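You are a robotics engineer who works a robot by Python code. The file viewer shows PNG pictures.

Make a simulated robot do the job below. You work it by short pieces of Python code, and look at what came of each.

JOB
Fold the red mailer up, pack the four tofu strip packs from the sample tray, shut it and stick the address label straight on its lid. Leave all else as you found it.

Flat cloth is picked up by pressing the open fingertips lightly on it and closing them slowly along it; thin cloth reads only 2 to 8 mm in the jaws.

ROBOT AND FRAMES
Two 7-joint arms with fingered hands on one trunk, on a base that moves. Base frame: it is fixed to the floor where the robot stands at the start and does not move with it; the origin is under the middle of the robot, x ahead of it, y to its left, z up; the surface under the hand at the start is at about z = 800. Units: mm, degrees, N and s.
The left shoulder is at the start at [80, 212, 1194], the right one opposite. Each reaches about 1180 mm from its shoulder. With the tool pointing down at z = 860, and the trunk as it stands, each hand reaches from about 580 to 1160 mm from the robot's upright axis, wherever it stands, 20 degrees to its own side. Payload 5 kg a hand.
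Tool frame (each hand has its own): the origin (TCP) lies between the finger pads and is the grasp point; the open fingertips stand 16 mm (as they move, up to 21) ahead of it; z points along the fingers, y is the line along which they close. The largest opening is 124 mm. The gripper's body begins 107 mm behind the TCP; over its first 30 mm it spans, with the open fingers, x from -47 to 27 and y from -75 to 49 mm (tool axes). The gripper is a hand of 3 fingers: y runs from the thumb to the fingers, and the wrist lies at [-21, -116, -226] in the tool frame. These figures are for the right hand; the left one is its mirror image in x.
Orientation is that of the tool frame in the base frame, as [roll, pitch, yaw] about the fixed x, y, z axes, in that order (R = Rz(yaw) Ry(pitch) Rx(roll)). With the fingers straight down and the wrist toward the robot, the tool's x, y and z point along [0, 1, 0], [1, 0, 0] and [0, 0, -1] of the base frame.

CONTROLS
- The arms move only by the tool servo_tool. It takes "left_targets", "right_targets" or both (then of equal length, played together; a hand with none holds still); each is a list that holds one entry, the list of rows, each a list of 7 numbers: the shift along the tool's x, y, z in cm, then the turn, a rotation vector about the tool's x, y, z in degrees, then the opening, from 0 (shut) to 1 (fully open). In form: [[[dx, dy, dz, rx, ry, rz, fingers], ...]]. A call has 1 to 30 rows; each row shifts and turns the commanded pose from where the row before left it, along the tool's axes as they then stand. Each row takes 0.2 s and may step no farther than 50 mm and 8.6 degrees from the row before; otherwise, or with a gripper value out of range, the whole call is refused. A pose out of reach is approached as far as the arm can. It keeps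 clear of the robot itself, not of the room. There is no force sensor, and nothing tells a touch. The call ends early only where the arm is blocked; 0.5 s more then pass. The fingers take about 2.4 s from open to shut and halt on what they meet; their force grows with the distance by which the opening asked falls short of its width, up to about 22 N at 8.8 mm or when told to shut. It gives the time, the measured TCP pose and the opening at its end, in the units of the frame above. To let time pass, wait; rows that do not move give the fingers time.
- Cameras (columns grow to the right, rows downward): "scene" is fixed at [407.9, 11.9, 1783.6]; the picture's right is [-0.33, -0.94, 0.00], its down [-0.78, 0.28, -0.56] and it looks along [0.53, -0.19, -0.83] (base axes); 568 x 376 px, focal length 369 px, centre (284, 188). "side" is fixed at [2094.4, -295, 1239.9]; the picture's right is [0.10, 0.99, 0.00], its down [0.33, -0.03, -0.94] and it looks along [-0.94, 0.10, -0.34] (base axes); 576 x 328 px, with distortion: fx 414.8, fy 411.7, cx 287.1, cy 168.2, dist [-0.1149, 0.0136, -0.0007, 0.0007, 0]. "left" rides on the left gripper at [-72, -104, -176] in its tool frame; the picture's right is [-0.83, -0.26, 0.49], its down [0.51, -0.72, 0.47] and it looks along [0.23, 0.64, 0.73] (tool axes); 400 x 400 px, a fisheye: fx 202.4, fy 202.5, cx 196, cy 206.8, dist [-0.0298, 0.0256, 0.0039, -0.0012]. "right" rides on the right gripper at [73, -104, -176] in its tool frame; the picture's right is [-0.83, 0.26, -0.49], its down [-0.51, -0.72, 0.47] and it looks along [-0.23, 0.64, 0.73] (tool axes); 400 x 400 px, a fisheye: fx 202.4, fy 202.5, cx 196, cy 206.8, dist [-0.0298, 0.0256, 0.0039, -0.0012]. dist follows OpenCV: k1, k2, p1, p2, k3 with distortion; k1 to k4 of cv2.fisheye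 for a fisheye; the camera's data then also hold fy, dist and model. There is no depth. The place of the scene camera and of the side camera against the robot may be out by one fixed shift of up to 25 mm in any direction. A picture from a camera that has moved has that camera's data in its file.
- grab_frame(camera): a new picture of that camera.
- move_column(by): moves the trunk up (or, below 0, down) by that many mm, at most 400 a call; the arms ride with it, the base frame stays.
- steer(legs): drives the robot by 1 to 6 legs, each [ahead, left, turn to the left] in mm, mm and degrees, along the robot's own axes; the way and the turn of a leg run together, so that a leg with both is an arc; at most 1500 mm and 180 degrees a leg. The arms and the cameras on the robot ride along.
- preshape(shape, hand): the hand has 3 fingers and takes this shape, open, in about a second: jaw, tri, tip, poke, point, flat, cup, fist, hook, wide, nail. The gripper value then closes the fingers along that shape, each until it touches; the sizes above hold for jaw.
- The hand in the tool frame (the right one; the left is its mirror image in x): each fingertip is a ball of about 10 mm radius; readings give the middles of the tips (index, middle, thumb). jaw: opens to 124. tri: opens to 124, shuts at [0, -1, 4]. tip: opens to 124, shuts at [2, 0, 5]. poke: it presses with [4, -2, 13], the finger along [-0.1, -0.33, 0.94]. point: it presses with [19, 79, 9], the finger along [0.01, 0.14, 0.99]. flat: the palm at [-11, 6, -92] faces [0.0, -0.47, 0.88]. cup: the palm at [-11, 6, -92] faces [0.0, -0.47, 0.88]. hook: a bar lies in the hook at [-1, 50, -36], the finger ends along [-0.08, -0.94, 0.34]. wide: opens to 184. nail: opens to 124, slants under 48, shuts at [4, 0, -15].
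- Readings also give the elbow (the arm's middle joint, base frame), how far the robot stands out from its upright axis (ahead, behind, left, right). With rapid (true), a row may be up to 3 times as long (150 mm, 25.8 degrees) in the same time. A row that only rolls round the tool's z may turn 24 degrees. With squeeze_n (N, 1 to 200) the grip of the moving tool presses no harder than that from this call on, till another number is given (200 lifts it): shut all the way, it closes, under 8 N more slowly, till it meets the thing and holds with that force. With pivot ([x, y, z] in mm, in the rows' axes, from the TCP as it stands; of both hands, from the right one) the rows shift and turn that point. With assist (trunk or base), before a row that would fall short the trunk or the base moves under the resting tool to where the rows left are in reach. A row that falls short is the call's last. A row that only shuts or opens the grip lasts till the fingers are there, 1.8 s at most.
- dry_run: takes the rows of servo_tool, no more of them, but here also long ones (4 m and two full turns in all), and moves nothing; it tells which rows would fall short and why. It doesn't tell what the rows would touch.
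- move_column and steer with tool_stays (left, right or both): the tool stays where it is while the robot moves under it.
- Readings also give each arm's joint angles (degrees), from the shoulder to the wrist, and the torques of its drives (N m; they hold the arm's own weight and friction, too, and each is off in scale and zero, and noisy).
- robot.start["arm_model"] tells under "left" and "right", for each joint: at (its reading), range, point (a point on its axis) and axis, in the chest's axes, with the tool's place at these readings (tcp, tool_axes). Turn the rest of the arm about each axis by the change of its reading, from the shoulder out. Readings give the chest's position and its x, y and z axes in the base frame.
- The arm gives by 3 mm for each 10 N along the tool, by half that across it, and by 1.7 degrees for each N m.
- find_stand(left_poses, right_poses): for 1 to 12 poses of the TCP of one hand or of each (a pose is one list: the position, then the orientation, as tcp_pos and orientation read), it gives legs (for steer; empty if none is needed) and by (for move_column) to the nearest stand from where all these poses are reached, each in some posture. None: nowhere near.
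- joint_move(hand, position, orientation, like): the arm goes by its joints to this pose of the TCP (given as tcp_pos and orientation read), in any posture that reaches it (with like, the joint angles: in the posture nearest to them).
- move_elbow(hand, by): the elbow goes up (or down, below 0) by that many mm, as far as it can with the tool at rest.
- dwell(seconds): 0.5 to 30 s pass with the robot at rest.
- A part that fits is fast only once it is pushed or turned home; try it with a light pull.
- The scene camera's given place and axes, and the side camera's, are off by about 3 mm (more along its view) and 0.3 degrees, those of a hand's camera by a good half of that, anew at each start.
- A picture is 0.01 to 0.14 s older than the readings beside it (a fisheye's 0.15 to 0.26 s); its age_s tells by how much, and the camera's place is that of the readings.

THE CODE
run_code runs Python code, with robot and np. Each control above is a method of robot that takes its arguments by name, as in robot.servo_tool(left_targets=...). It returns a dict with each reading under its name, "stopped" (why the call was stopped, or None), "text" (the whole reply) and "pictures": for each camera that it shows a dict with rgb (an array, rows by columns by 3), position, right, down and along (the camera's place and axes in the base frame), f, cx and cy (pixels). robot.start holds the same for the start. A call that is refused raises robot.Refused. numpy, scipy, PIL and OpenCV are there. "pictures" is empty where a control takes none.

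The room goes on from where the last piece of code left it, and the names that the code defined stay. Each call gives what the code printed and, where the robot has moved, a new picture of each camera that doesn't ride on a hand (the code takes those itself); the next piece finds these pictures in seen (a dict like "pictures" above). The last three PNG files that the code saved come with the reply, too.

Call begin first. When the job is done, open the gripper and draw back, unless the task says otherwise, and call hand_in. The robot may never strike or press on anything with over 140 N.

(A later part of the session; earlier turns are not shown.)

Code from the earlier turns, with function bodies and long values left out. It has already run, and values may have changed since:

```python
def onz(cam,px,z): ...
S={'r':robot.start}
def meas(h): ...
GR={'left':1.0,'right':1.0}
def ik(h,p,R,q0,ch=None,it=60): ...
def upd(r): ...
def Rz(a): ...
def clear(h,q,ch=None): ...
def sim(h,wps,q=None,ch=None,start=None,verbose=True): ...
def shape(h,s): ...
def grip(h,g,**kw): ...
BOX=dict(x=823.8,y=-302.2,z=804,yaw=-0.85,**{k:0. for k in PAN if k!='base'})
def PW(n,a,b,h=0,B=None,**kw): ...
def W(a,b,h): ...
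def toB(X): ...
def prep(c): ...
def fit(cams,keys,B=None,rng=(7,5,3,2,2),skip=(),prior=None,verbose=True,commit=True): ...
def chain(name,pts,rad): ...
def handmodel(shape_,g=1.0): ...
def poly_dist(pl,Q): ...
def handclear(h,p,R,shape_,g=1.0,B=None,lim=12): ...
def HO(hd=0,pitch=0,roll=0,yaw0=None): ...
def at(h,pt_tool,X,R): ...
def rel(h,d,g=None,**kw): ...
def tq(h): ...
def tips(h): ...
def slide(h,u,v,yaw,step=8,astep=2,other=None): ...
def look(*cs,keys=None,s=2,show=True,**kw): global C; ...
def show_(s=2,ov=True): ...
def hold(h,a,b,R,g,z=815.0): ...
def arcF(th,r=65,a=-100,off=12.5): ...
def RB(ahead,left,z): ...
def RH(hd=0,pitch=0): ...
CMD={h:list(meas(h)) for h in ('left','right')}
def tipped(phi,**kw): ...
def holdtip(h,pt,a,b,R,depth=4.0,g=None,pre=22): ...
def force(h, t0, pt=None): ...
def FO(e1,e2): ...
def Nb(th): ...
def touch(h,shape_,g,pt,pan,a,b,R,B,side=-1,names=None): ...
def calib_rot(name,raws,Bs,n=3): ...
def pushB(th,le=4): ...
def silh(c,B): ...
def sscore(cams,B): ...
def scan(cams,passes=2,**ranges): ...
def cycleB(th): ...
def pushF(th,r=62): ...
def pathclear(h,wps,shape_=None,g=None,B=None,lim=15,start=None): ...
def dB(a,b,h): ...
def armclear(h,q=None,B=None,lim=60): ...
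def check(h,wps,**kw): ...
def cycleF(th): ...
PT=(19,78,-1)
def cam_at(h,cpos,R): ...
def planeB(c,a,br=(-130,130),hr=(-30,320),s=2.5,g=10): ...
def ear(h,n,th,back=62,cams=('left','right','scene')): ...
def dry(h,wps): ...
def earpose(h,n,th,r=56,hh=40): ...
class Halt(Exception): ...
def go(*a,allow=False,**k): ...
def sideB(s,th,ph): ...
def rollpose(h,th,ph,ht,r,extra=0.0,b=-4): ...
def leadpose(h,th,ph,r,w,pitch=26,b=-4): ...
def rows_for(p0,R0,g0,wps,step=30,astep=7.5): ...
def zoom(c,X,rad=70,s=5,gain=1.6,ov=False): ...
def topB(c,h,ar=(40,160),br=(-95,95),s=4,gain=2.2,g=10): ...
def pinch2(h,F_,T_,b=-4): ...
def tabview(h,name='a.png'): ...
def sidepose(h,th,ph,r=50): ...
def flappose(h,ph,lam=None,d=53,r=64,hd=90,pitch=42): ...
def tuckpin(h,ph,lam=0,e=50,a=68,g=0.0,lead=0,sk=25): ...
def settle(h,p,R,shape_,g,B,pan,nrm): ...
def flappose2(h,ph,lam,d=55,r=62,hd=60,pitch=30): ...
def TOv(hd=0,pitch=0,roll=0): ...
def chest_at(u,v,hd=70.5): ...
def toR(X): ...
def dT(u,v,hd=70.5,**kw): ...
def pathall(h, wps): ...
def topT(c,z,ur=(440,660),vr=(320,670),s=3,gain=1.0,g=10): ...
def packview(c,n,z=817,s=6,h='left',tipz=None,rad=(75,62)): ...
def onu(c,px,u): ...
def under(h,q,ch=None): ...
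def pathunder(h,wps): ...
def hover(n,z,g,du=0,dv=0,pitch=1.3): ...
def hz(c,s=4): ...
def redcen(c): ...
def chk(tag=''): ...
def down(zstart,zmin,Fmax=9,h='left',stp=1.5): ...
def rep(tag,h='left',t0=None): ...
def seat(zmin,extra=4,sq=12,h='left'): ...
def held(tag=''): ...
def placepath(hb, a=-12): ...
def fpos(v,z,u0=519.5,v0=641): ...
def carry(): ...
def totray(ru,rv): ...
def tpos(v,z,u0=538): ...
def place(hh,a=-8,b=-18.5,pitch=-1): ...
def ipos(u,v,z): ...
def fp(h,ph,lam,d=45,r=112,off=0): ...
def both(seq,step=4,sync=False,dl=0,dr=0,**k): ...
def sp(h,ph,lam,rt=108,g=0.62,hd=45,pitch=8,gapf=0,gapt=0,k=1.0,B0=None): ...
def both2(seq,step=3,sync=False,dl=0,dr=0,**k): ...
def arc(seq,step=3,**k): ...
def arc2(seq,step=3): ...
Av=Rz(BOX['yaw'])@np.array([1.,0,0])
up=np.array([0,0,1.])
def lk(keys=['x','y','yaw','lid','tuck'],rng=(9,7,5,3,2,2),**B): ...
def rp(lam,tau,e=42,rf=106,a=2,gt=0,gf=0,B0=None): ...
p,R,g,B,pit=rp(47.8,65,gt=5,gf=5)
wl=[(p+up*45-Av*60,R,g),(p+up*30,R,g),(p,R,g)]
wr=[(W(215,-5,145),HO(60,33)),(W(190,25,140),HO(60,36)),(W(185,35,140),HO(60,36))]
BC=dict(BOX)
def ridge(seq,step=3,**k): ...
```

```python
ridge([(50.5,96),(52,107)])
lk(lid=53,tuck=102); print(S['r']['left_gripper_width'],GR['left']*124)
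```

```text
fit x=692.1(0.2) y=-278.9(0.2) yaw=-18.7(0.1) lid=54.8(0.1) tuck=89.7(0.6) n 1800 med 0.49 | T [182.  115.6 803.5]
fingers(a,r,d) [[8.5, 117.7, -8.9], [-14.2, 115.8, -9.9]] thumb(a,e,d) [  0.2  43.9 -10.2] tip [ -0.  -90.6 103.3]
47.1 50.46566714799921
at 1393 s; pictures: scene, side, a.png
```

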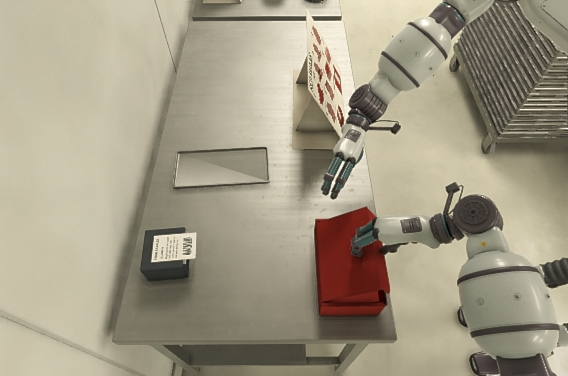

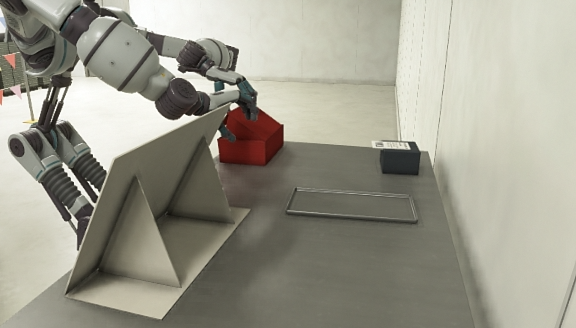

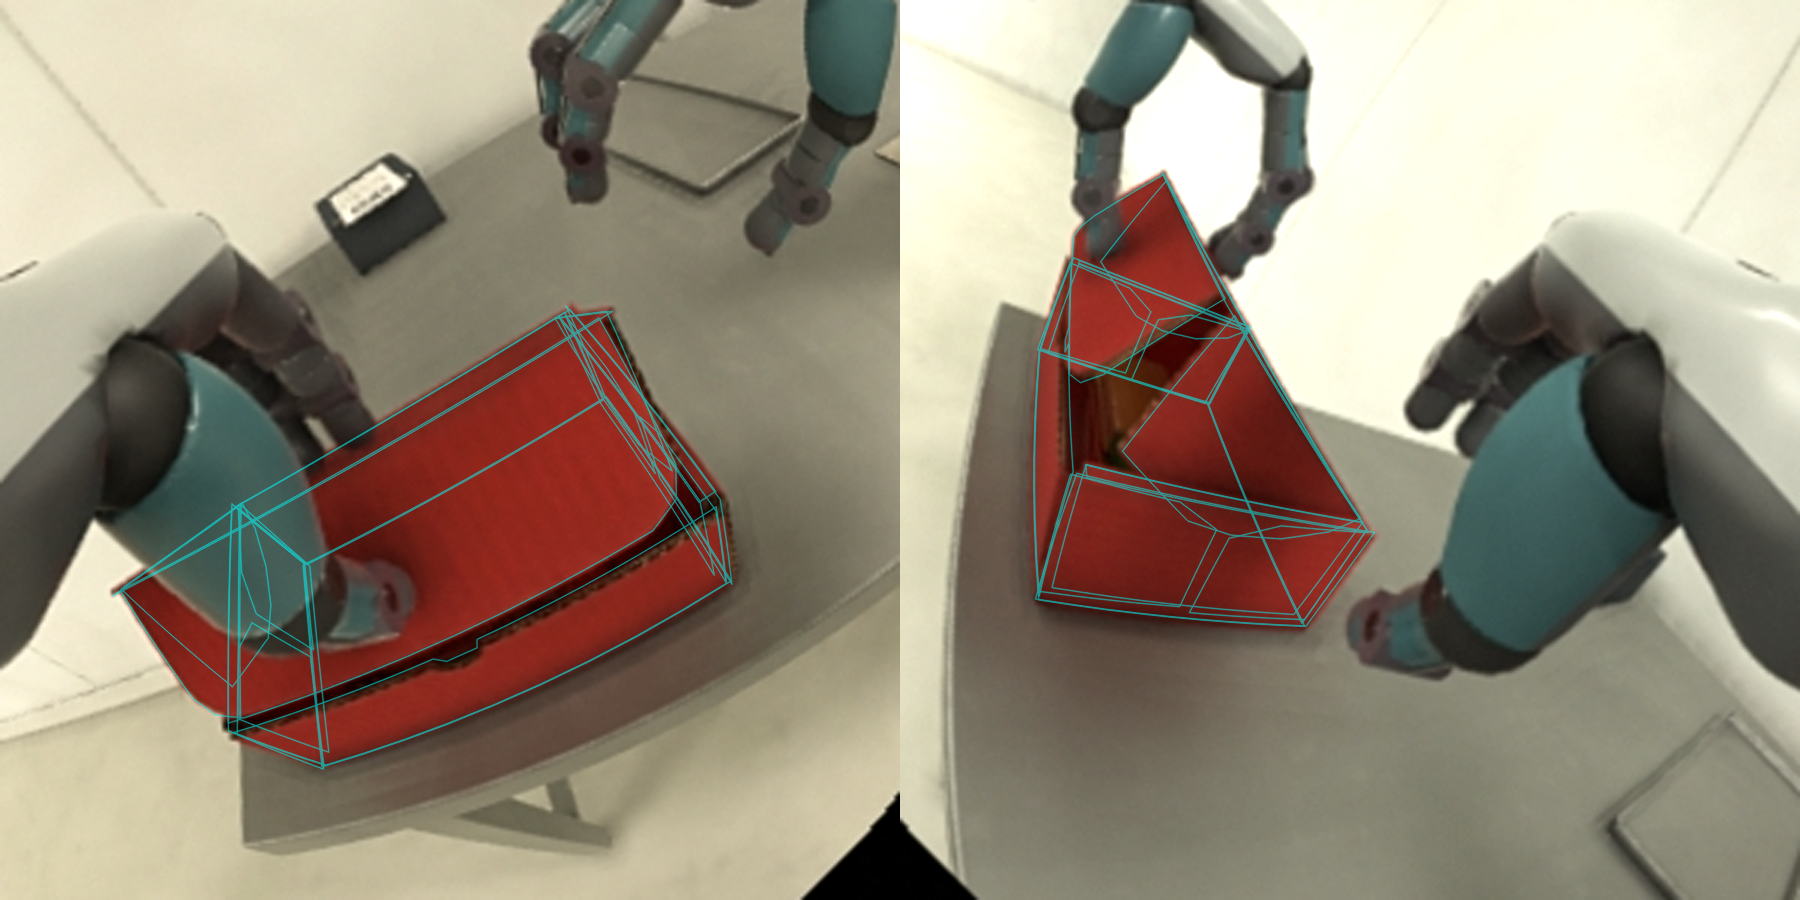

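```python
def hpts(h,p,R,sh,g=1.0):
    nm,X,r=handmodel(sh,g); return (X*([1,1,1] if h=='right' else [-1,1,1]))@R.T+p,r,nm
def hh_dist(A,B_): 
    d=np.linalg.norm(A[0][:,None]-B_[0][None],axis=2)-A[1][:,None]-B_[1][None]; i,j=np.unravel_index(d.argmin(),d.shape); return round(float(d[i,j])),A[2][i],B_[2][j]
L0=hpts('left',*meas('left'),'jaw',0.4); pl=rp(56,105); L1=hpts('left',pl[0],pl[1],'jaw',0.4)
res=[]; q0=np.array(S['r']['right_joint angles'],float)
for at_ in (10,35):
  for hd in (55,70,85,100):
    for pit in (10,25,40,55):
      for rol in (-40,-20,0,20,40):
        R=HO(hd,pit,rol); p=at('right',PT,W(at_,89.5,52),R)
        hc=handclear('right',p,R,'point',1,None,30)
        A=hpts('right',p,R,'point'); Q=np.array([toB(x) for x in A[0]])
        if hc.get('B',(0,''))[1]!='indexT' or min(v[0] for k,v in hc.items() if k!='B')<4: continue
        q=q0.copy()
        for _ in range(4): q,e=ik('right',p,R,q)
        if e>0.5: continue
        res.append((at_,hd,pit,rol,{k:v for k,v in hc.items() if v[0]<15},clear('right',q)['card'],hh_dist(A,L0),hh_dist(A,L1)[0],np.round(q)))
for x in res: print(*x)
```

```text
10 85 10 40 {'B': (1.3, 'indexT'), 'lid': (9.5, 'thumb'), 'sR': (13.6, 'thumb')} (48, 'fore2') (123, np.str_('indexT'), np.str_('indexT')) 114 [-64. 145.  72.  61. -24.  69. 121.]
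10 100 10 0 {'B': (1.3, 'indexT'), 'lid': (5.7, 'index')} (81, 'fore2') (98, np.str_('index'), np.str_('index')) 91 [-64. 145.  78.  66. -38.  60.  92.]
10 100 10 20 {'B': (1.3, 'indexT'), 'lid': (12.8, 'index')} (70, 'fore2') (116, np.str_('index'), np.str_('index')) 108 [-64. 145.  78.  64. -36.  68. 103.]
10 100 10 40 {'B': (1.3, 'indexT')} (57, 'fore2') (123, np.str_('indexT'), np.str_('indexT')) 114 [-64. 145.  75.  62. -30.  75. 115.]
10 100 25 0 {'B': (1.3, 'indexT'), 'lid': (7.5, 'index')} (50, 'fore2') (109, np.str_('index'), np.str_('index')) 101 [-64. 145.  70.  62. -15.  59.  76.]
10 100 25 20 {'B': (1.3, 'indexT'), 'lid': (13.8, 'index')} (44, 'fore2') (120, np.str_('index'), np.str_('index')) 111 [-64. 145.  70.  62. -15.  65.  93.]
10 100 25 40 {'B': (1.3, 'indexT')} (36, 'fore2') (123, np.str_('indexT'), np.str_('indexT')) 114 [-64. 145.  68.  61. -12.  71. 108.]
10 100 40 0 {'B': (1.3, 'indexT'), 'lid': (10.1, 'index')} (32, 'fore2') (117, np.str_('index'), np.str_('index')) 108 [-64. 145.  62.  62.   8.  62.  62.]
10 100 40 20 {'B': (1.3, 'indexT'), 'lid': (14.9, 'index'), 'eBR': (12.4, 'thumb'), 'sR': (11.3, 'thumb')} (29, 'fore2') (121, np.str_('index'), np.str_('indexT')) 112 [-64. 145.  61.  62.   7.  65.  81.]
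35 85 10 40 {'B': (1.3, 'indexT'), 'lid': (9.5, 'thumb'), 'eBR': (7.7, 'thumb'), 'dR': (12.1, 'thumb'), 'sR': (6.6, 'thumb'), 'pR': (11.5, 'thumb'), 'iR': (8.5, 'thumb')} (35, 'fore2') (125, np.str_('indexT'), np.str_('indexT')) 116 [-64. 145.  71.  59. -23.  72. 119.]
35 100 10 0 {'B': (1.3, 'indexT'), 'lid': (5.7, 'index'), 'sR': (13.2, 'thumb')} (66, 'fore2') (107, np.str_('index'), np.str_('index')) 100 [-64. 145.  78.  63. -37.  62.  90.]
35 100 10 20 {'B': (1.3, 'indexT'), 'lid': (12.8, 'index')} (57, 'fore2') (120, np.str_('index'), np.str_('index')) 113 [-64. 145.  77.  61. -35.  71. 102.]
35 100 10 40 {'B': (1.3, 'indexT')} (45, 'fore2') (125, np.str_('indexT'), np.str_('indexT')) 116 [-64. 145.  75.  60. -30.  78. 113.]
35 100 25 0 {'B': (1.3, 'indexT'), 'lid': (7.5, 'index'), 'eBR': (14.8, 'thumb'), 'sR': (13.4, 'thumb')} (35, 'fore2') (117, np.str_('index'), np.str_('index')) 109 [-64. 145.  69.  60. -14.  63.  75.]
35 100 25 20 {'B': (1.3, 'indexT'), 'lid': (13.8, 'index'), 'eBR': (14.4, 'thumb'), 'sR': (13.0, 'thumb')} (30, 'fore2') (124, np.str_('index'), np.str_('indexT')) 114 [-64. 145.  69.  59. -14.  68.  91.]
35 100 25 40 {'B': (1.3, 'indexT'), 'eBR': (14.1, 'thumb'), 'sR': (12.7, 'thumb'), 'iR': (14.9, 'thumb')} (23, 'fore2') (125, np.str_('indexT'), np.str_('indexT')) 116 [-64. 145.  67.  58. -12.  74. 107.]
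35 100 40 0 {'B': (1.3, 'indexT'), 'lid': (10.1, 'index'), 'eBR': (14.8, 'thumb'), 'sR': (13.1, 'thumb')} (18, 'fore2') (122, np.str_('index'), np.str_('indexT')) 113 [-64. 145.  61.  59.   8.  65.  62.]
35 100 40 20 {'B': (1.3, 'indexT'), 'lid': (14.9, 'index'), 'eBR': (7.8, 'thumb'), 'sR': (6.2, 'thumb'), 'iR': (11.0, 'thumb')} (15, 'fore2') (125, np.str_('indexT'), np.str_('indexT')) 116 [-64. 145.  60.  59.   8.  68.  80.]
at 1393 s; pictures: none, as the robot has not moved
```

```python
for rol in (-70,70):
    R=HO(0,0,rol); print(rol,np.round(Rz(-BOX['yaw'])@R,2).tolist())
rol=70 if (Rz(-BOX['yaw'])@HO(0,0,70))[0,2]<0 else -70
Rc=HO(0,0,rol)
w=[(W(230,0,150),HO(40,25,rol*0.3)),(W(200,0,110),Rc),(W(95,0,36),Rc)]
sim('right',w[:2]); sim('right',w); print(dry('right',w)); print(pathclear('right',w[:2],lim=60))
print(toB(w[2][0]+Rc@[-21,-116,-226]),toB(w[2][0]+Rc@[73,-104,-176]))
```

```text
-70 [[-0.34, 0.0, 0.94], [0.0, 1.0, -0.0], [-0.94, 0.0, -0.34]]
70 [[-0.34, 0.0, -0.94], [0.0, 1.0, 0.0], [0.94, -0.0, -0.34]]
sim right err 0.000 margin 12 {'card': (73, 'hand'), 'wall': (536, 'fing'), 'disp': (465, 'hand'), 'table': (96, 'hand')} q_end [-34. 135.  17.  97.  77.  41.  98.]
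sim right err 0.000 margin 7 {'card': (73, 'hand'), 'wall': (536, 'fing'), 'disp': (430, 'hand'), 'table': (22, 'hand')} q_end [-47. 140.  28.  97.  91.  38.  81.]
every row is in reach
{'lid': (53.1, 'indexT', 0), 'dR': (53.1, 'indexT', 0)}
[ 314.6 -116.    93.6] [ 235.4 -104.   164.8]
at 1393 s; pictures: scene, side
```

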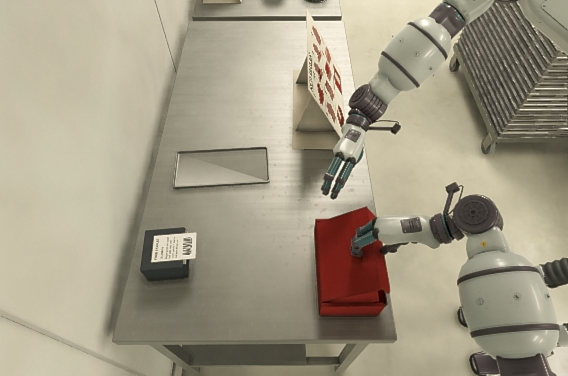

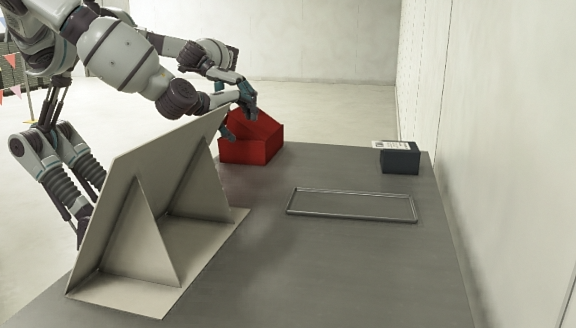

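```python
Rc=HO(0,0,66)
w=[(W(195,10,145),HO(40,25,20)),(W(180,0,115),HO(10,8,55)),(W(160,0,75),Rc)]
pathall('right',w); go(right=w,step=14,astep=6)
shape('right','wide'); print(S['r']['right_fingertips'],S['r']['right_gripper_width'])
print([np.round(toB(t),1) for t in tips('right')])
lk()
```

```text
right arm-box [] room {'card': (88, 'wrist'), 'wall': (535, 'fing'), 'disp': (447, 'hand'), 'table': (69, 'hand')} hand-box {'lid': (34.7, 'indexT', 2), 'eFR': (29.0, 'thumbT', 2), 'eBR': (24.9, 'indexT', 2), 'dR': (30.6, 'indexT', 2), 'sR': (20.7, 'indexT', 2), 'pR': (22.6, 'indexT', 2), 'iR': (30.2, 'indexT', 2), 'B': (37.7, 'indexT', 2)} | every row is in reach
right at [ 841.8 -329.6  879.1] err [-1.9  0.6  0.6] ang 0.3 w 69.0 q [-39. 133.  25. 100.  80.  32.  88.]
[[8.0, 100.1, -17.8], [-15.6, 96.6, -14.8], [-0.5, -101.5, -17.2]] 178.0
[array([171.3,  99.7,  90.4]), array([178.1,  96.3,  67.6]), array([ 173.6, -101.9,   81.7])]
fit x=693.5(0.2) y=-274.6(0.2) yaw=-18.4(0.1) lid=56.0(0.1) tuck=84.2(0.4) n 1496 med 0.50 | T [181.9 120.1 803.5]
fingers(a,r,d) [[11.0, 121.5, -10.0], [-13.0, 118.7, -10.7]] thumb(a,e,d) [  0.9  45.2 -11.5] tip [  0.  -96.6 104.3]
at 1398 s; pictures: scene, side, a.png
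```

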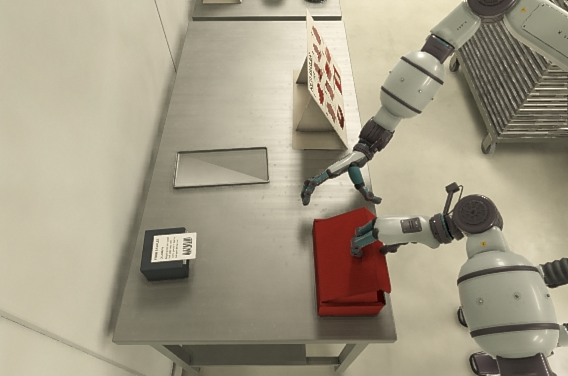

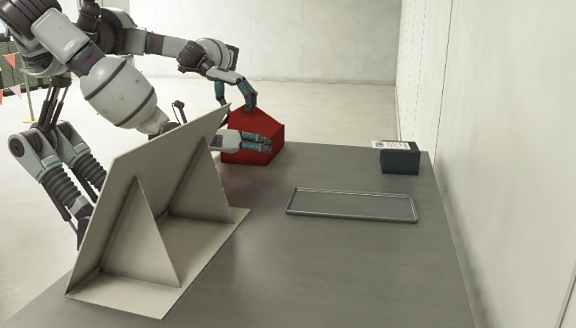

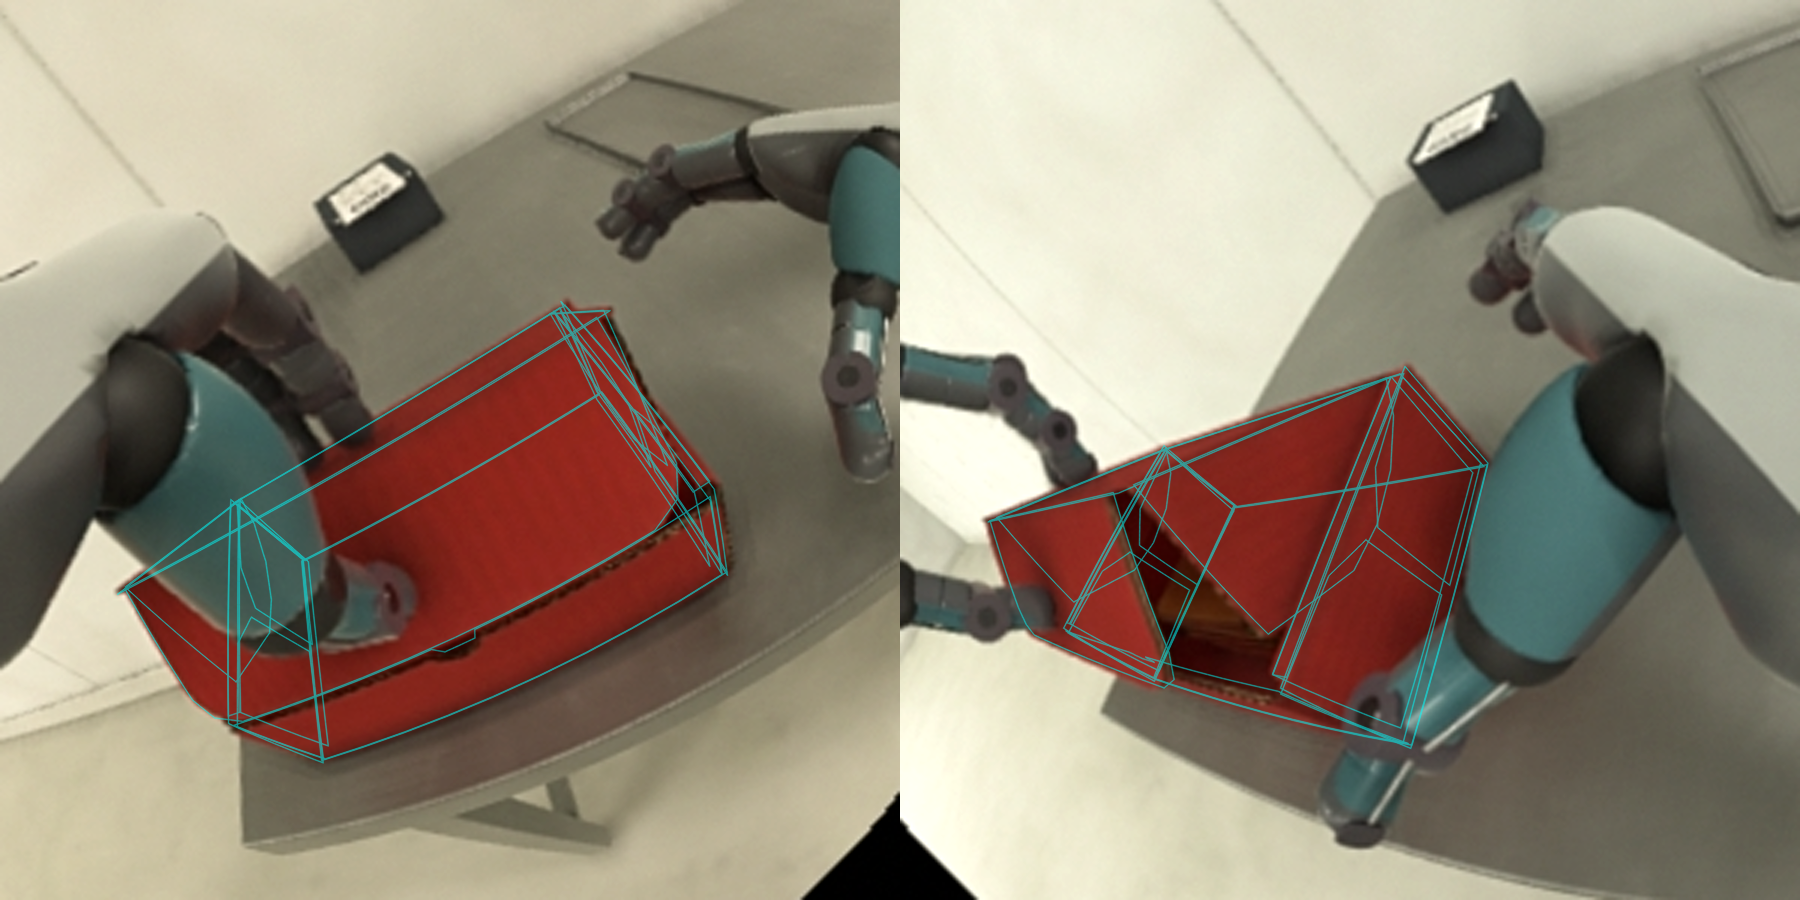

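```python
Rc=HO(0,0,66)
w=[(W(135,1,52),Rc),(W(86,1,33),Rc)]; sim('right',w); go(right=w,step=7)
lk(); print([np.round(toB(t),1) for t in tips('right')])
```

```text
sim right err 0.000 margin 9 {'card': (86, 'wrist'), 'wall': (531, 'fing'), 'disp': (421, 'hand'), 'table': (27, 'hand')} q_end [-47. 138.  33.  98.  91.  31.  77.]
right at [ 776.8 -301.5  837.4] err [ 1.3 -0.8  0.9] ang 0.2 w 184.2 q [-48. 138.  32.  98.  90.  31.  78.]
fit x=685.5(0.2) y=-264.2(0.2) yaw=-22.6(0.1) lid=57.5(0.1) tuck=76.5(0.3) n 1440 med 0.49 | T [170.9 127.2 803.5]
fingers(a,r,d) [[22.0, 126.3, -8.7], [-2.1, 124.9, -8.4]] thumb(a,e,d) [ 16.1  47.5 -11.9] tip [  -0.  -104.3  106.3]
[array([105. , 102.1,  50.2]), array([114.5, 103.9,  26.6]), array([ 124.8, -101.7,   42. ])]
at 1402 s; pictures: scene, side, a.png
```

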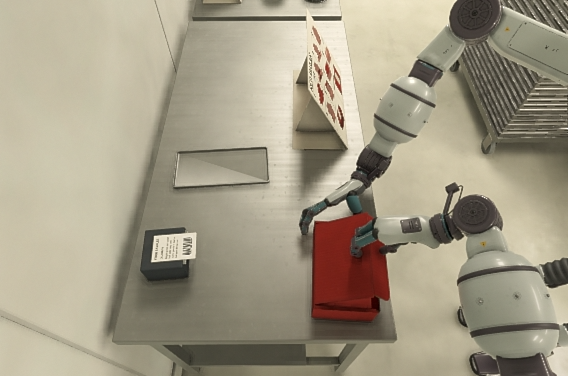

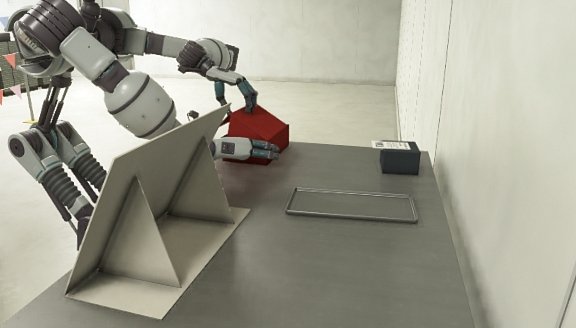

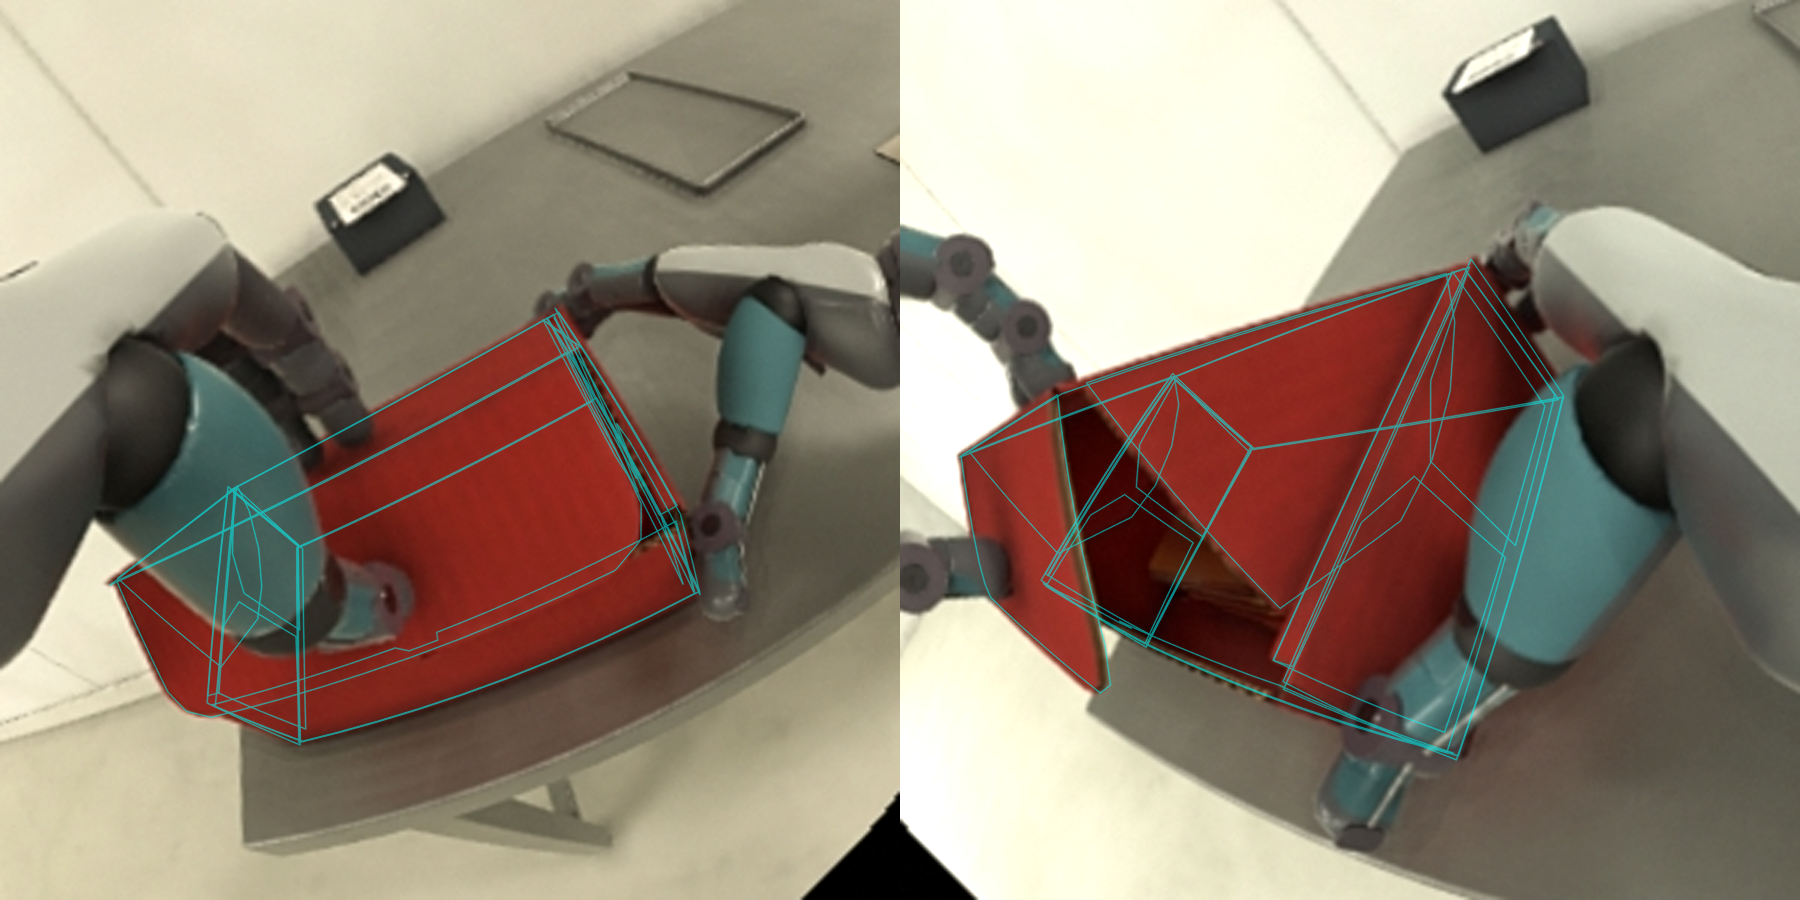

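```python
cl=C['left']; pR_,RR_=meas('right')
def ontool(c,uv,x):
    A=onz(c,uv,900); o=np.array(c['position'],float); a=RR_.T@(o-pR_); d=RR_.T@(A-o); return a+d*(x-a[0])/d[0]
f=lambda u,v:(80+u/3,80+v/3)
for n,uv,x in [('thumb base',(778,300),15),('thumb mcp',(745,440),10),('thumb ip',(712,525),12),('thumb tip',(725,598),0),('knuckle',(655,275),9),('pip',(580,278),20),('dip',(548,302),18)]:
    print(n,np.round(ontool(cl,f(*uv),x)))
p,R=CMD['left']; go(left=[(p+np.array([0,0,10.]),R,0.5),(p+np.array([0,0,26.]),R,0.56)],step=4,sync=False,quiet=True)
upd(robot.dwell(seconds=1)); lk(lid=52,tuck=68,rng=(12,9,7,5,3,2,2))
```

```text
(obs)
thumb base [  15.  -34. -121.]
thumb mcp [ 10. -64. -67.]
thumb ip [ 12. -83. -34.]
thumb tip [   0. -107.  -19.]
knuckle [  9.  48. -94.]
pip [ 20.  86. -64.]
dip [ 18.  99. -39.]
fit x=684.4(0.2) y=-262.9(0.2) yaw=-22.9(0.1) lid=50.0(0.1) tuck=66.5(0.4) n 1573 med 0.50 | T [169.3 128.  803.5]
fingers(a,r,d) [[22.7, 134.5, -21.3], [-1.9, 136.3, -19.9]] thumb(a,e,d) [ 19.1  62.3 -12.7] tip [  -0.  -105.5  140.2]
at 1405 s; pictures: scene, side, a.png
```

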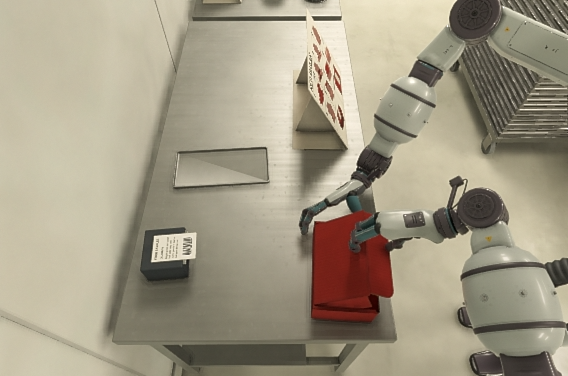

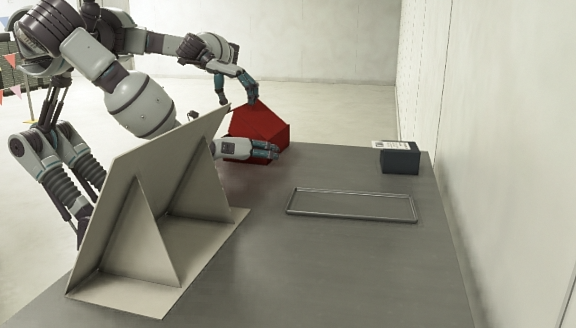

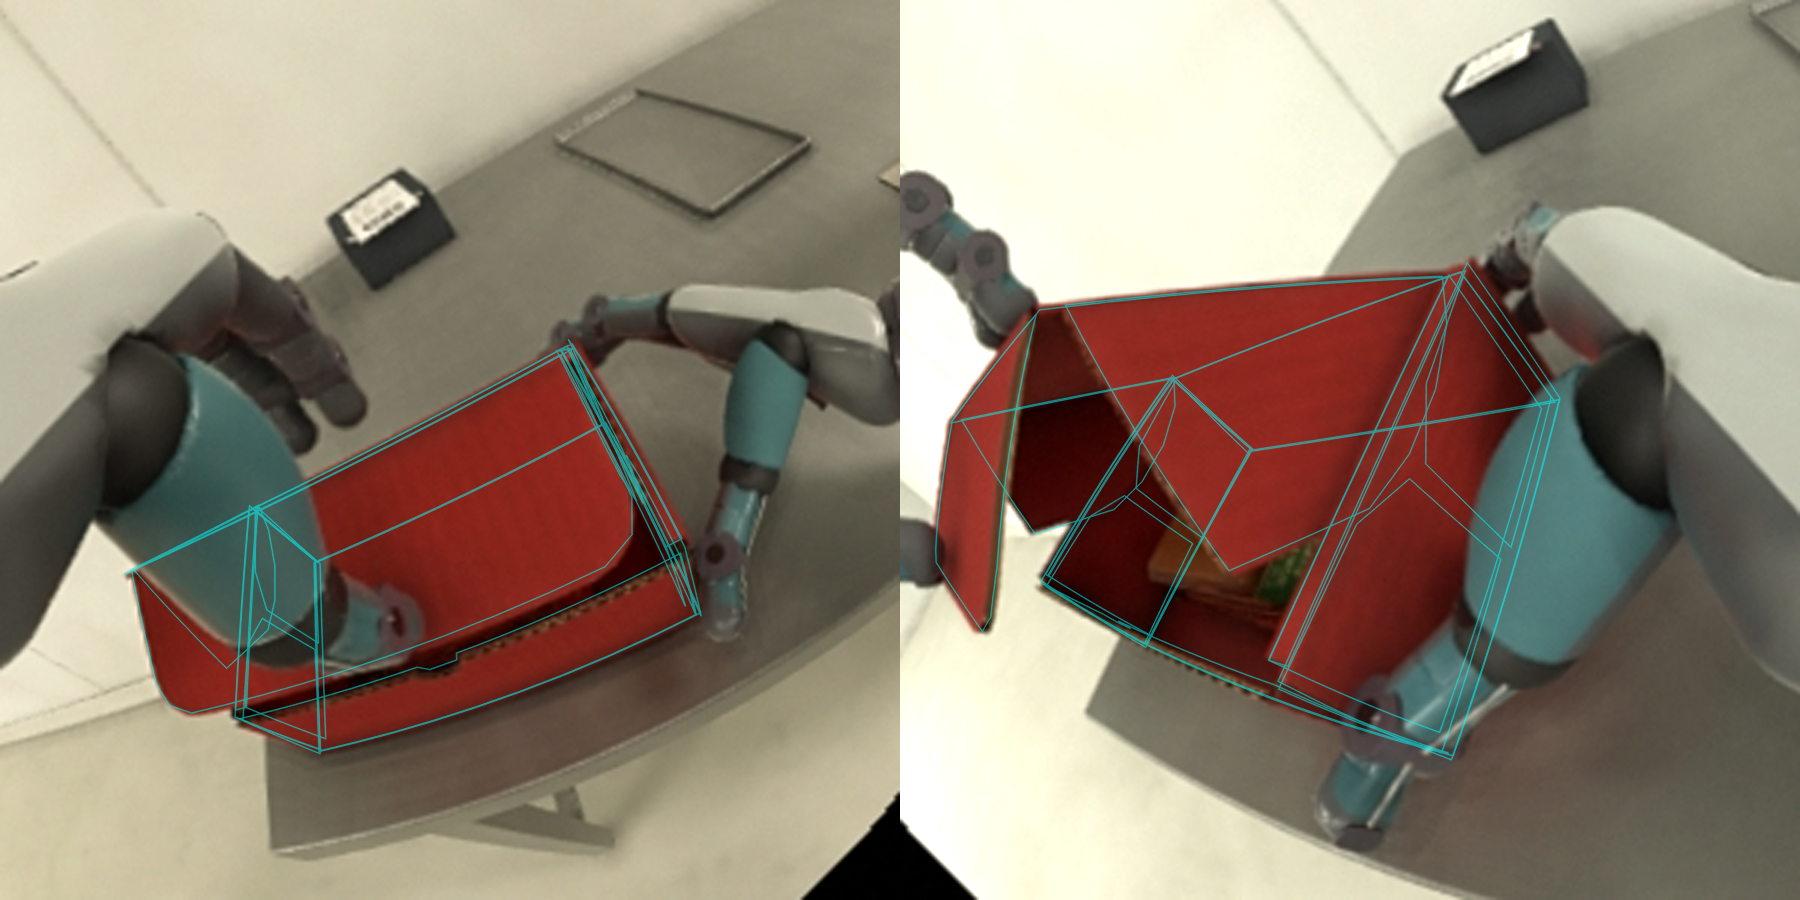

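```python
rel('left',(0,0,16),step=5)
_hm0=handmodel
def handmodel(shape_,g=1.0):
    if shape_!='wide': return _hm0(shape_,g)
    nm,X,r=_hm0('jaw',1.0); m=np.isin(nm,['palm','palmT','wrist','wristT','cam','camT']); FR=[13,12,11.5,10]; TR=[16,18,15,11.5,10]
    b=np.array((10,-36,-120.)); mp=np.array((6,-64,-67.))
    s=chain('index',[(9,42,-95),(9,84,-62),(9,98,-38),(8,102,-19)],FR)+chain('mid',[(-15,42,-95),(-15,86,-64),(-15,100,-40),(-16,103,-19)],FR)+chain('thumb',[b,b+(mp-b)*0.45,mp,(2,-83,-34),(0,-103,-18)],TR)
    return np.concatenate([nm[m],[a[0] for a in s]]),np.vstack([X[m],[a[1] for a in s]]),np.concatenate([r[m],[a[2] for a in s]])
print('now',handclear('right',*meas('right'),'wide',1,None,20), S['r']['right_fingertips'])
q0=np.array(S['r']['right_joint angles'],float)
for hd in (10,16,22):
    for at_ in (80,92):
        R=HO(hd,0,66); p=at('right',(8,102,-19),W(at_,90,50),R); q,e=ik('right',p,R,q0); q,e=ik('right',p,R,q)
        print(hd,at_,handclear('right',p,R,'wide',1,None,20),{k:v for k,v in clear('right',q).items() if v[0]<100},np.round(q))
```

```text
now {'F': (6.4, 'thumb'), 'B': (11.0, 'index'), 'eFR': (5.5, 'thumb'), 'eBR': (11.6, 'index'), 'sR': (3.4, 'thumb'), 'pR': (17.0, 'index'), 'iR': (14.0, 'thumb'), 'TABLE': (19.5, 'midT')} [[9.1, 100.7, -19.7], [-16.3, 101.8, -18.9], [0.5, -102.8, -19.7]]
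10 80 {'F': (2.8, 'thumb'), 'B': (-7.5, 'index'), 'lid': (1.9, 'index'), 'eFR': (2.6, 'thumb'), 'eBR': (-7.8, 'index'), 'dR': (2.6, 'index'), 'sR': (-11.5, 'index'), 'pR': (-1.7, 'index'), 'iR': (-2.8, 'index')} {'table': (29, 'hand')} [-47. 140.  31.  97.  83.  32.  84.]
10 92 {'F': (13.5, 'thumb'), 'B': (-4.0, 'index'), 'lid': (7.7, 'index'), 'eFR': (12.4, 'thumb'), 'eBR': (-2.4, 'index'), 'dR': (8.9, 'index'), 'sR': (-6.4, 'index'), 'pR': (4.1, 'index'), 'iR': (1.7, 'index')} {'table': (29, 'hand')} [-46. 139.  31.  97.  81.  33.  86.]
16 80 {'F': (18.3, 'thumb'), 'B': (-4.0, 'index'), 'lid': (4.1, 'index'), 'eFR': (16.9, 'thumb'), 'eBR': (-3.6, 'index'), 'dR': (5.4, 'index'), 'sR': (-7.0, 'index'), 'pR': (0.2, 'index'), 'iR': (0.8, 'index')} {'card': (89, 'wrist'), 'table': (29, 'hand')} [-46. 142.  29.  93.  70.  37.  96.]
16 92 {'B': (-1.3, 'index'), 'lid': (9.3, 'index'), 'eBR': (0.6, 'index'), 'dR': (11.0, 'index'), 'sR': (-3.2, 'index'), 'pR': (6.4, 'index'), 'iR': (4.4, 'index')} {'card': (79, 'wrist'), 'table': (29, 'hand')} [-46. 142.  28.  93.  69.  38.  97.]
22 80 {'B': (-0.4, 'index'), 'lid': (6.7, 'index'), 'eBR': (0.7, 'index'), 'dR': (8.4, 'index'), 'sR': (-2.6, 'index'), 'pR': (3.4, 'index'), 'iR': (4.3, 'index')} {'card': (63, 'wrist'), 'table': (29, 'hand')} [-46. 145.  25.  88.  62.  44. 104.]
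22 92 {'B': (1.4, 'index'), 'lid': (11.1, 'index'), 'eBR': (3.3, 'index'), 'dR': (13.0, 'index'), 'sR': (0.1, 'index'), 'pR': (9.0, 'index'), 'iR': (6.9, 'index')} {'card': (53, 'wrist'), 'table': (29, 'hand')} [-45. 145.  24.  87.  61.  45. 104.]
at 1406 s; pictures: scene, side
```

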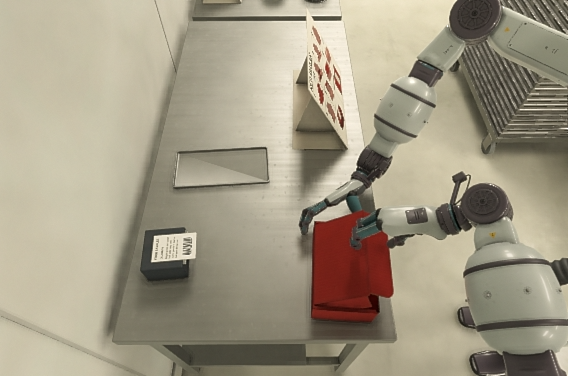

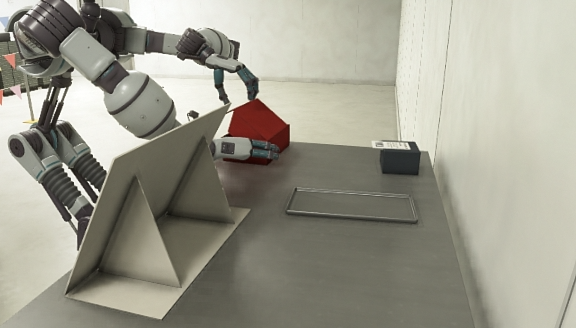

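```python
q0=np.array(S['r']['left_joint angles'],float)
for hd,pit,rol in [(-100,10,-20),(-100,25,-20),(-90,15,-30),(-95,25,-30),(-105,30,-10),(-85,10,-40)]:
    R=HO(hd,pit,rol); p=at('left',PT,W(0,89.5,52),R)
    w=[(W(-170,-20,230),HO(-45,10)),(p+np.array([0,0,90.])+dB(-60,30,0),R),(p+dB(0,20,0),R)]
    e,wo,qs=sim('left',w,verbose=False)
    print(hd,pit,rol,handclear('left',p,R,'point',1,None,20),wo,np.round(qs[-1]),'%.2f'%e,dry('left',w))
```

```text
-100 10 -20 {'B': (1.3, 'indexT'), 'lid': (12.7, 'index')} {'card': (439, 'fing'), 'wall': (336, 'wrist'), 'disp': (263, 'hand'), 'table': (103, 'hand')} [107.  10. -73.  24. 119. -97. -80.] 0.17 left hand would fall short: row 4, 5 (row 4: the arm is stretched; short by 33.0 mm and 9.0 degrees; the last pose is in reach with the trunk moved by -200.0 mm; with assist the robot looks for a place from which the rows are in reach)
-100 25 -20 {'B': (1.3, 'indexT'), 'lid': (13.6, 'index')} {'card': (438, 'fing'), 'wall': (348, 'wrist'), 'disp': (271, 'hand'), 'table': (77, 'hand')} [102.  12. -68.  25. 129. -95. -82.] 0.17 left hand would fall short: row 4, 5 (row 4: the arm is stretched; short by 31.0 mm and 8.0 degrees; the last pose is in reach with the trunk moved by -200.0 mm; with assist the robot looks for a place from which the rows are in reach)
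-90 15 -30 {'B': (1.3, 'indexT'), 'lid': (11.2, 'thumbT'), 'eBL': (17.1, 'thumb'), 'dL': (18.0, 'thumb'), 'sL': (15.4, 'thumb'), 'pL': (18.0, 'thumb'), 'iL': (17.4, 'thumb')} {'card': (442, 'fing'), 'wall': (338, 'wrist'), 'disp': (259, 'hand'), 'table': (80, 'hand')} [ 107.    3.  -72.    4.  125. -102.  -77.] 0.15 left hand would fall short: row 4, 5 (row 4: the arm is stretched; short by 24.0 mm and 7.0 degrees; the last pose is in reach with the trunk moved by -150.0 mm; with assist the robot looks for a place from which the rows are in reach)
-95 25 -30 {'B': (1.3, 'indexT'), 'lid': (15.1, 'thumbT'), 'eBL': (16.4, 'thumb'), 'sL': (14.7, 'thumb'), 'iL': (17.6, 'thumb')} {'card': (440, 'fing'), 'wall': (352, 'wrist'), 'disp': (273, 'hand'), 'table': (68, 'hand')} [102.  14. -71.  26. 134. -94. -72.] 0.16 left hand would fall short: row 4, 5 (row 4: the arm is stretched; short by 29.0 mm and 8.0 degrees; the last pose is in reach with the trunk moved by -150.0 mm; with assist the robot looks for a place from which the rows are in reach)
-105 30 -10 {'B': (1.3, 'indexT'), 'lid': (12.5, 'index')} {'card': (435, 'fing'), 'wall': (342, 'wrist'), 'disp': (268, 'hand'), 'table': (73, 'hand')} [ 105.    3.  -65.    4.  127. -103. -101.] 0.20 left hand would fall short: row 4, 5 (row 4: the arm is stretched; short by 34.0 mm and 10.0 degrees; the last pose is in reach with the trunk moved by -200.0 mm; with assist the robot looks for a place from which the rows are in reach)
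-85 10 -40 {'B': (1.3, 'indexT'), 'lid': (9.3, 'thumb'), 'eBL': (18.4, 'thumb'), 'dL': (18.1, 'thumb'), 'sL': (16.4, 'thumb'), 'pL': (18.5, 'thumb'), 'iL': (17.8, 'thumb')} {'card': (445, 'fing'), 'wall': (341, 'wrist'), 'disp': (270, 'hand'), 'table': (83, 'hand')} [104.  12. -69.  24. 123. -99. -58.] 0.17 left hand would fall short: row 4, 5 (row 4: the arm is stretched; short by 29.0 mm and 9.0 degrees; the last pose is in reach with the trunk moved by -200.0 mm; with assist the robot looks for a place from which the rows are in reach)
at 1406 s; pictures: scene, side
```

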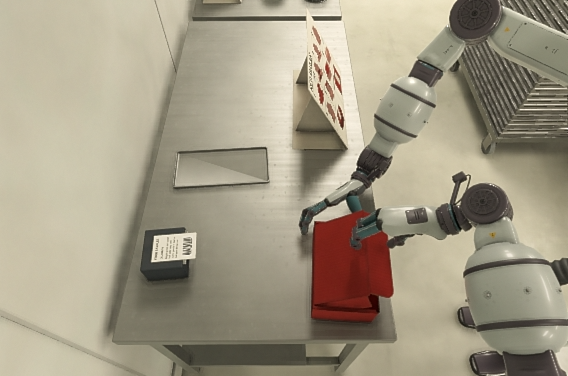

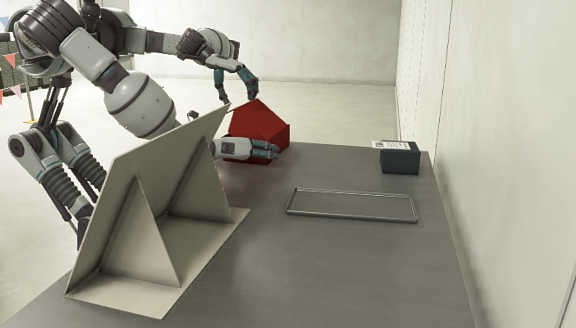

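```python
pl=rp(56,105,a=-20); Rp1=hpts('right',pl[0],pl[1],'jaw',0.41); pl=rp(50,67,a=-20); Rp0=hpts('right',pl[0],pl[1],'jaw',0.55)
for hd in (-45,-55,-65):
  for pit in (0,12,24):
    for rol in (0,-12):
      for af in (-20,-35):
        R=HO(hd,pit,rol); g=1.0; p=at('left',(9,71,4),W(af,89.5,50),R)
        hc=handclear('left',p,R,'jaw',g,None,12); A=hpts('left',p,R,'jaw',g)
        if min([v[0] for k,v in hc.items() if k!='B']+[12])<3: continue
        q=q0.copy()
        for _ in range(5): q,e=ik('left',p,R,q)
        print(hd,pit,rol,af,hc,hh_dist(A,Rp0)[0],hh_dist(A,Rp1)[0],np.round(q),'%.2f'%e)
```

```text
-65 0 -12 -20 {'B': (1.3, 'indexT'), 'lid': (3.5, 'index')} 62 72 [108.  32. -83.  68. 112. -62. -38.] 0.00
-65 0 -12 -35 {'B': (1.3, 'indexT'), 'lid': (3.5, 'index')} 68 78 [108.  33. -83.  68. 113. -63. -39.] 0.00
at 1406 s; pictures: none, as the robot has not moved
```

```python
res=[]
for sh,pt,g in (('jaw',(9,71,4),1.0),('jaw',(8,45,5),0.57),('point',PT,1.0)):
 for hd in (-45,-55,-65,-75):
  for pit in (-25,-12,0,12):
    for rol in (0,-12,-24,-36):
      for af in (-25,):
        R=HO(hd,pit,rol); p=at('left',pt,W(af,89.5,52),R)
        hc=handclear('left',p,R,sh,g,None,25); A=hpts('left',p,R,sh,g)
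        m=min([v[0] for k,v in hc.items() if k!='B']+[25])
        if m<6 or hc['B'][1]!='indexT': continue
        q=q0.copy()
        for _ in range(5): q,e=ik('left',p,R,q)
        if q[3]<35: continue
        print(sh,g,hd,pit,rol,af,m,hh_dist(A,Rp0)[0],hh_dist(A,Rp1)[0],np.round(q),'%.2f'%e)
```

```text
jaw 1.0 -45 -25 -24 -25 11.6 73 81 [110.  22. -80.  53. 105. -85. -17.] 0.00
jaw 1.0 -45 -25 -36 -25 14.6 97 102 [108.  16. -77.  37. 113. -93. -25.] 0.00
jaw 1.0 -45 -12 -36 -25 10.8 94 101 [104.  27. -75.  56. 116. -77. -19.] 0.00
jaw 1.0 -55 -25 -12 -25 8.0 44 69 [113.  22. -84.  59.  98. -83. -22.] 0.00
jaw 1.0 -55 -25 -24 -25 12.0 82 93 [111.  17. -81.  43. 106. -90. -30.] 0.00
jaw 1.0 -55 -12 -24 -25 9.1 83 93 [108.  26. -79.  57. 110. -77. -27.] 0.00
jaw 1.0 -55 -12 -36 -25 13.1 97 106 [106.  21. -76.  42. 118. -87. -32.] 0.00
jaw 1.0 -55 0 -24 -25 6.3 77 87 [104.  33. -79.  67. 115. -64. -28.] 0.00
jaw 1.0 -55 0 -36 -25 10.3 93 102 [102.  29. -74.  56. 122. -73. -30.] 0.00
jaw 1.0 -65 -25 -12 -25 7.6 55 79 [114.  19. -85.  53. 100. -85. -34.] 0.00
jaw 1.0 -65 -12 -24 -25 9.9 86 95 [109.  21. -80.  47. 113. -84. -40.] 0.00
jaw 1.0 -65 0 -24 -25 7.8 82 92 [106.  28. -78.  56. 119. -74. -41.] 0.00
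jaw 1.0 -65 0 -36 -25 12.2 97 106 [104.  21. -75.  41. 123. -85. -43.] 0.00
jaw 1.0 -65 12 -36 -25 10.0 96 104 [ 99.  29. -72.  52. 129. -73. -43.] 0.00
jaw 1.0 -75 -25 -12 -25 7.1 63 86 [115.  16. -86.  47. 101. -88. -46.] 0.00
jaw 1.0 -75 0 -24 -25 9.2 86 96 [107.  21. -79.  43. 120. -84. -53.] 0.00
jaw 1.0 -75 12 -24 -25 7.9 88 96 [103.  26. -76.  50. 128. -75. -56.] 0.00
point 1.0 -65 -25 -12 -25 6.2 65 77 [114.  19. -85.  52. 100. -86. -36.] 0.00
point 1.0 -75 -25 -12 -25 10.3 74 85 [115.  15. -86.  45. 101. -89. -48.] 0.00
at 1406 s; pictures: none, as the robot has not moved
```

```python
p,R=CMD['right']
wr=[(p+dB(60,4,25),R),(W(185,0,120),HO(10,8,55))]; print(pathclear('right',wr,'wide',lim=20)); sim('right',wr)
Rb=HO(-55,-12,-24); pb=at('left',(9,71,4),W(-15,89.5,52),Rb)
wl=[(W(-20,-20,225),HO(-10,5),0.8),(pb+dB(-25,25,130),HO(-40,-5,-12),1.0),(pb+dB(0,18,60),Rb,1.0),(pb+dB(0,12,0),Rb,1.0)]; pathall('left',wl)
go(right=wr,step=10); shape('right','jaw'); grip('right',0.58)
```

```text
{'F': (16.5, 'thumb', 0), 'B': (15.2, 'index', 0), 'eFR': (15.8, 'thumb', 0), 'eBR': (16.5, 'index', 0), 'sR': (13.3, 'thumb', 0)}
sim right err 0.001 margin 11 {'card': (82, 'wrist'), 'wall': (531, 'fing'), 'disp': (428, 'hand'), 'table': (40, 'hand')} q_end [-30. 129.  26. 106.  85.  19.  75.]
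left arm-box [('lid', (117, 'fore2')), ('dL', (117, 'fore2'))] room {'card': (425, 'fing'), 'wall': (399, 'wrist'), 'disp': (277, 'hand'), 'table': (120, 'hand')} hand-box {'lid': (12.4, 'thumb', 3), 'tuck': (20.6, 'thumbT', 0), 'dL': (11.6, 'thumb', 3), 'B': (13.3, 'indexT', 3), 'eBL': (13.6, 'thumbT', 3), 'sL': (9.7, 'thumb', 3), 'pL': (10.9, 'thumb', 3), 'iL': (18.6, 'thumb', 3), 'TABLE': (32.9, 'midT', 3)} | every row is in reach
right at [ 855.  -335.1  922. ] err [ 0.3 -0.1 -1.5] ang 0.3 w 183.8 q [-32. 129.  26. 105.  85.  20.  76.]
at 1412 s; pictures: scene, side
```

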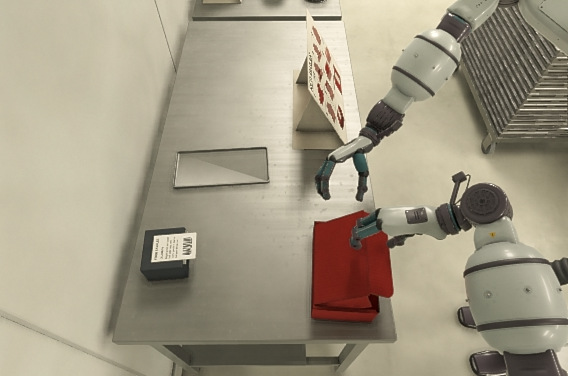

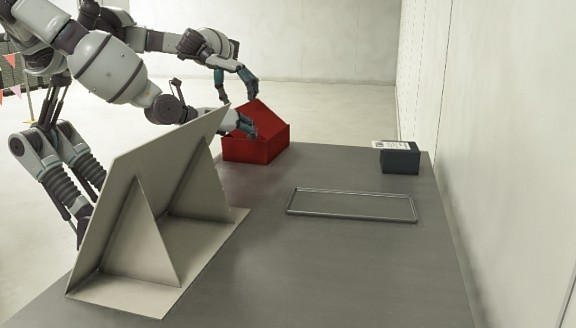

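```python
go(left=wl[:3],step=14,astep=5)
lk(); print([np.round(toB(t),1) for t in tips('left')])
```

```text
left at [ 641.7 -158.4  929.7] err [-0.3 -1.5  0.8] ang 0.2 w 122.2 q [108.  22. -67.  54. 102. -86. -25.]
fit x=683.4(0.2) y=-262.7(0.2) yaw=-23.0(0.1) lid=50.7(0.1) tuck=67.7(0.3) n 1594 med 0.38 | T [168.4 127.9 803.5]
fingers(a,r,d) [[-14.3, -1.4, -47.6], [-26.3, -23.5, -50.2]] thumb(a,e,d) [-140.6  -58.9   68.7] tip [  -0.  -105.5  136.8]
[array([-14.3, 106.2, 113. ]), array([-26.3, 125.1, 101.3]), array([-140.6,   43.6,  138.7])]
at 1418 s; pictures: scene, side, a.png
```

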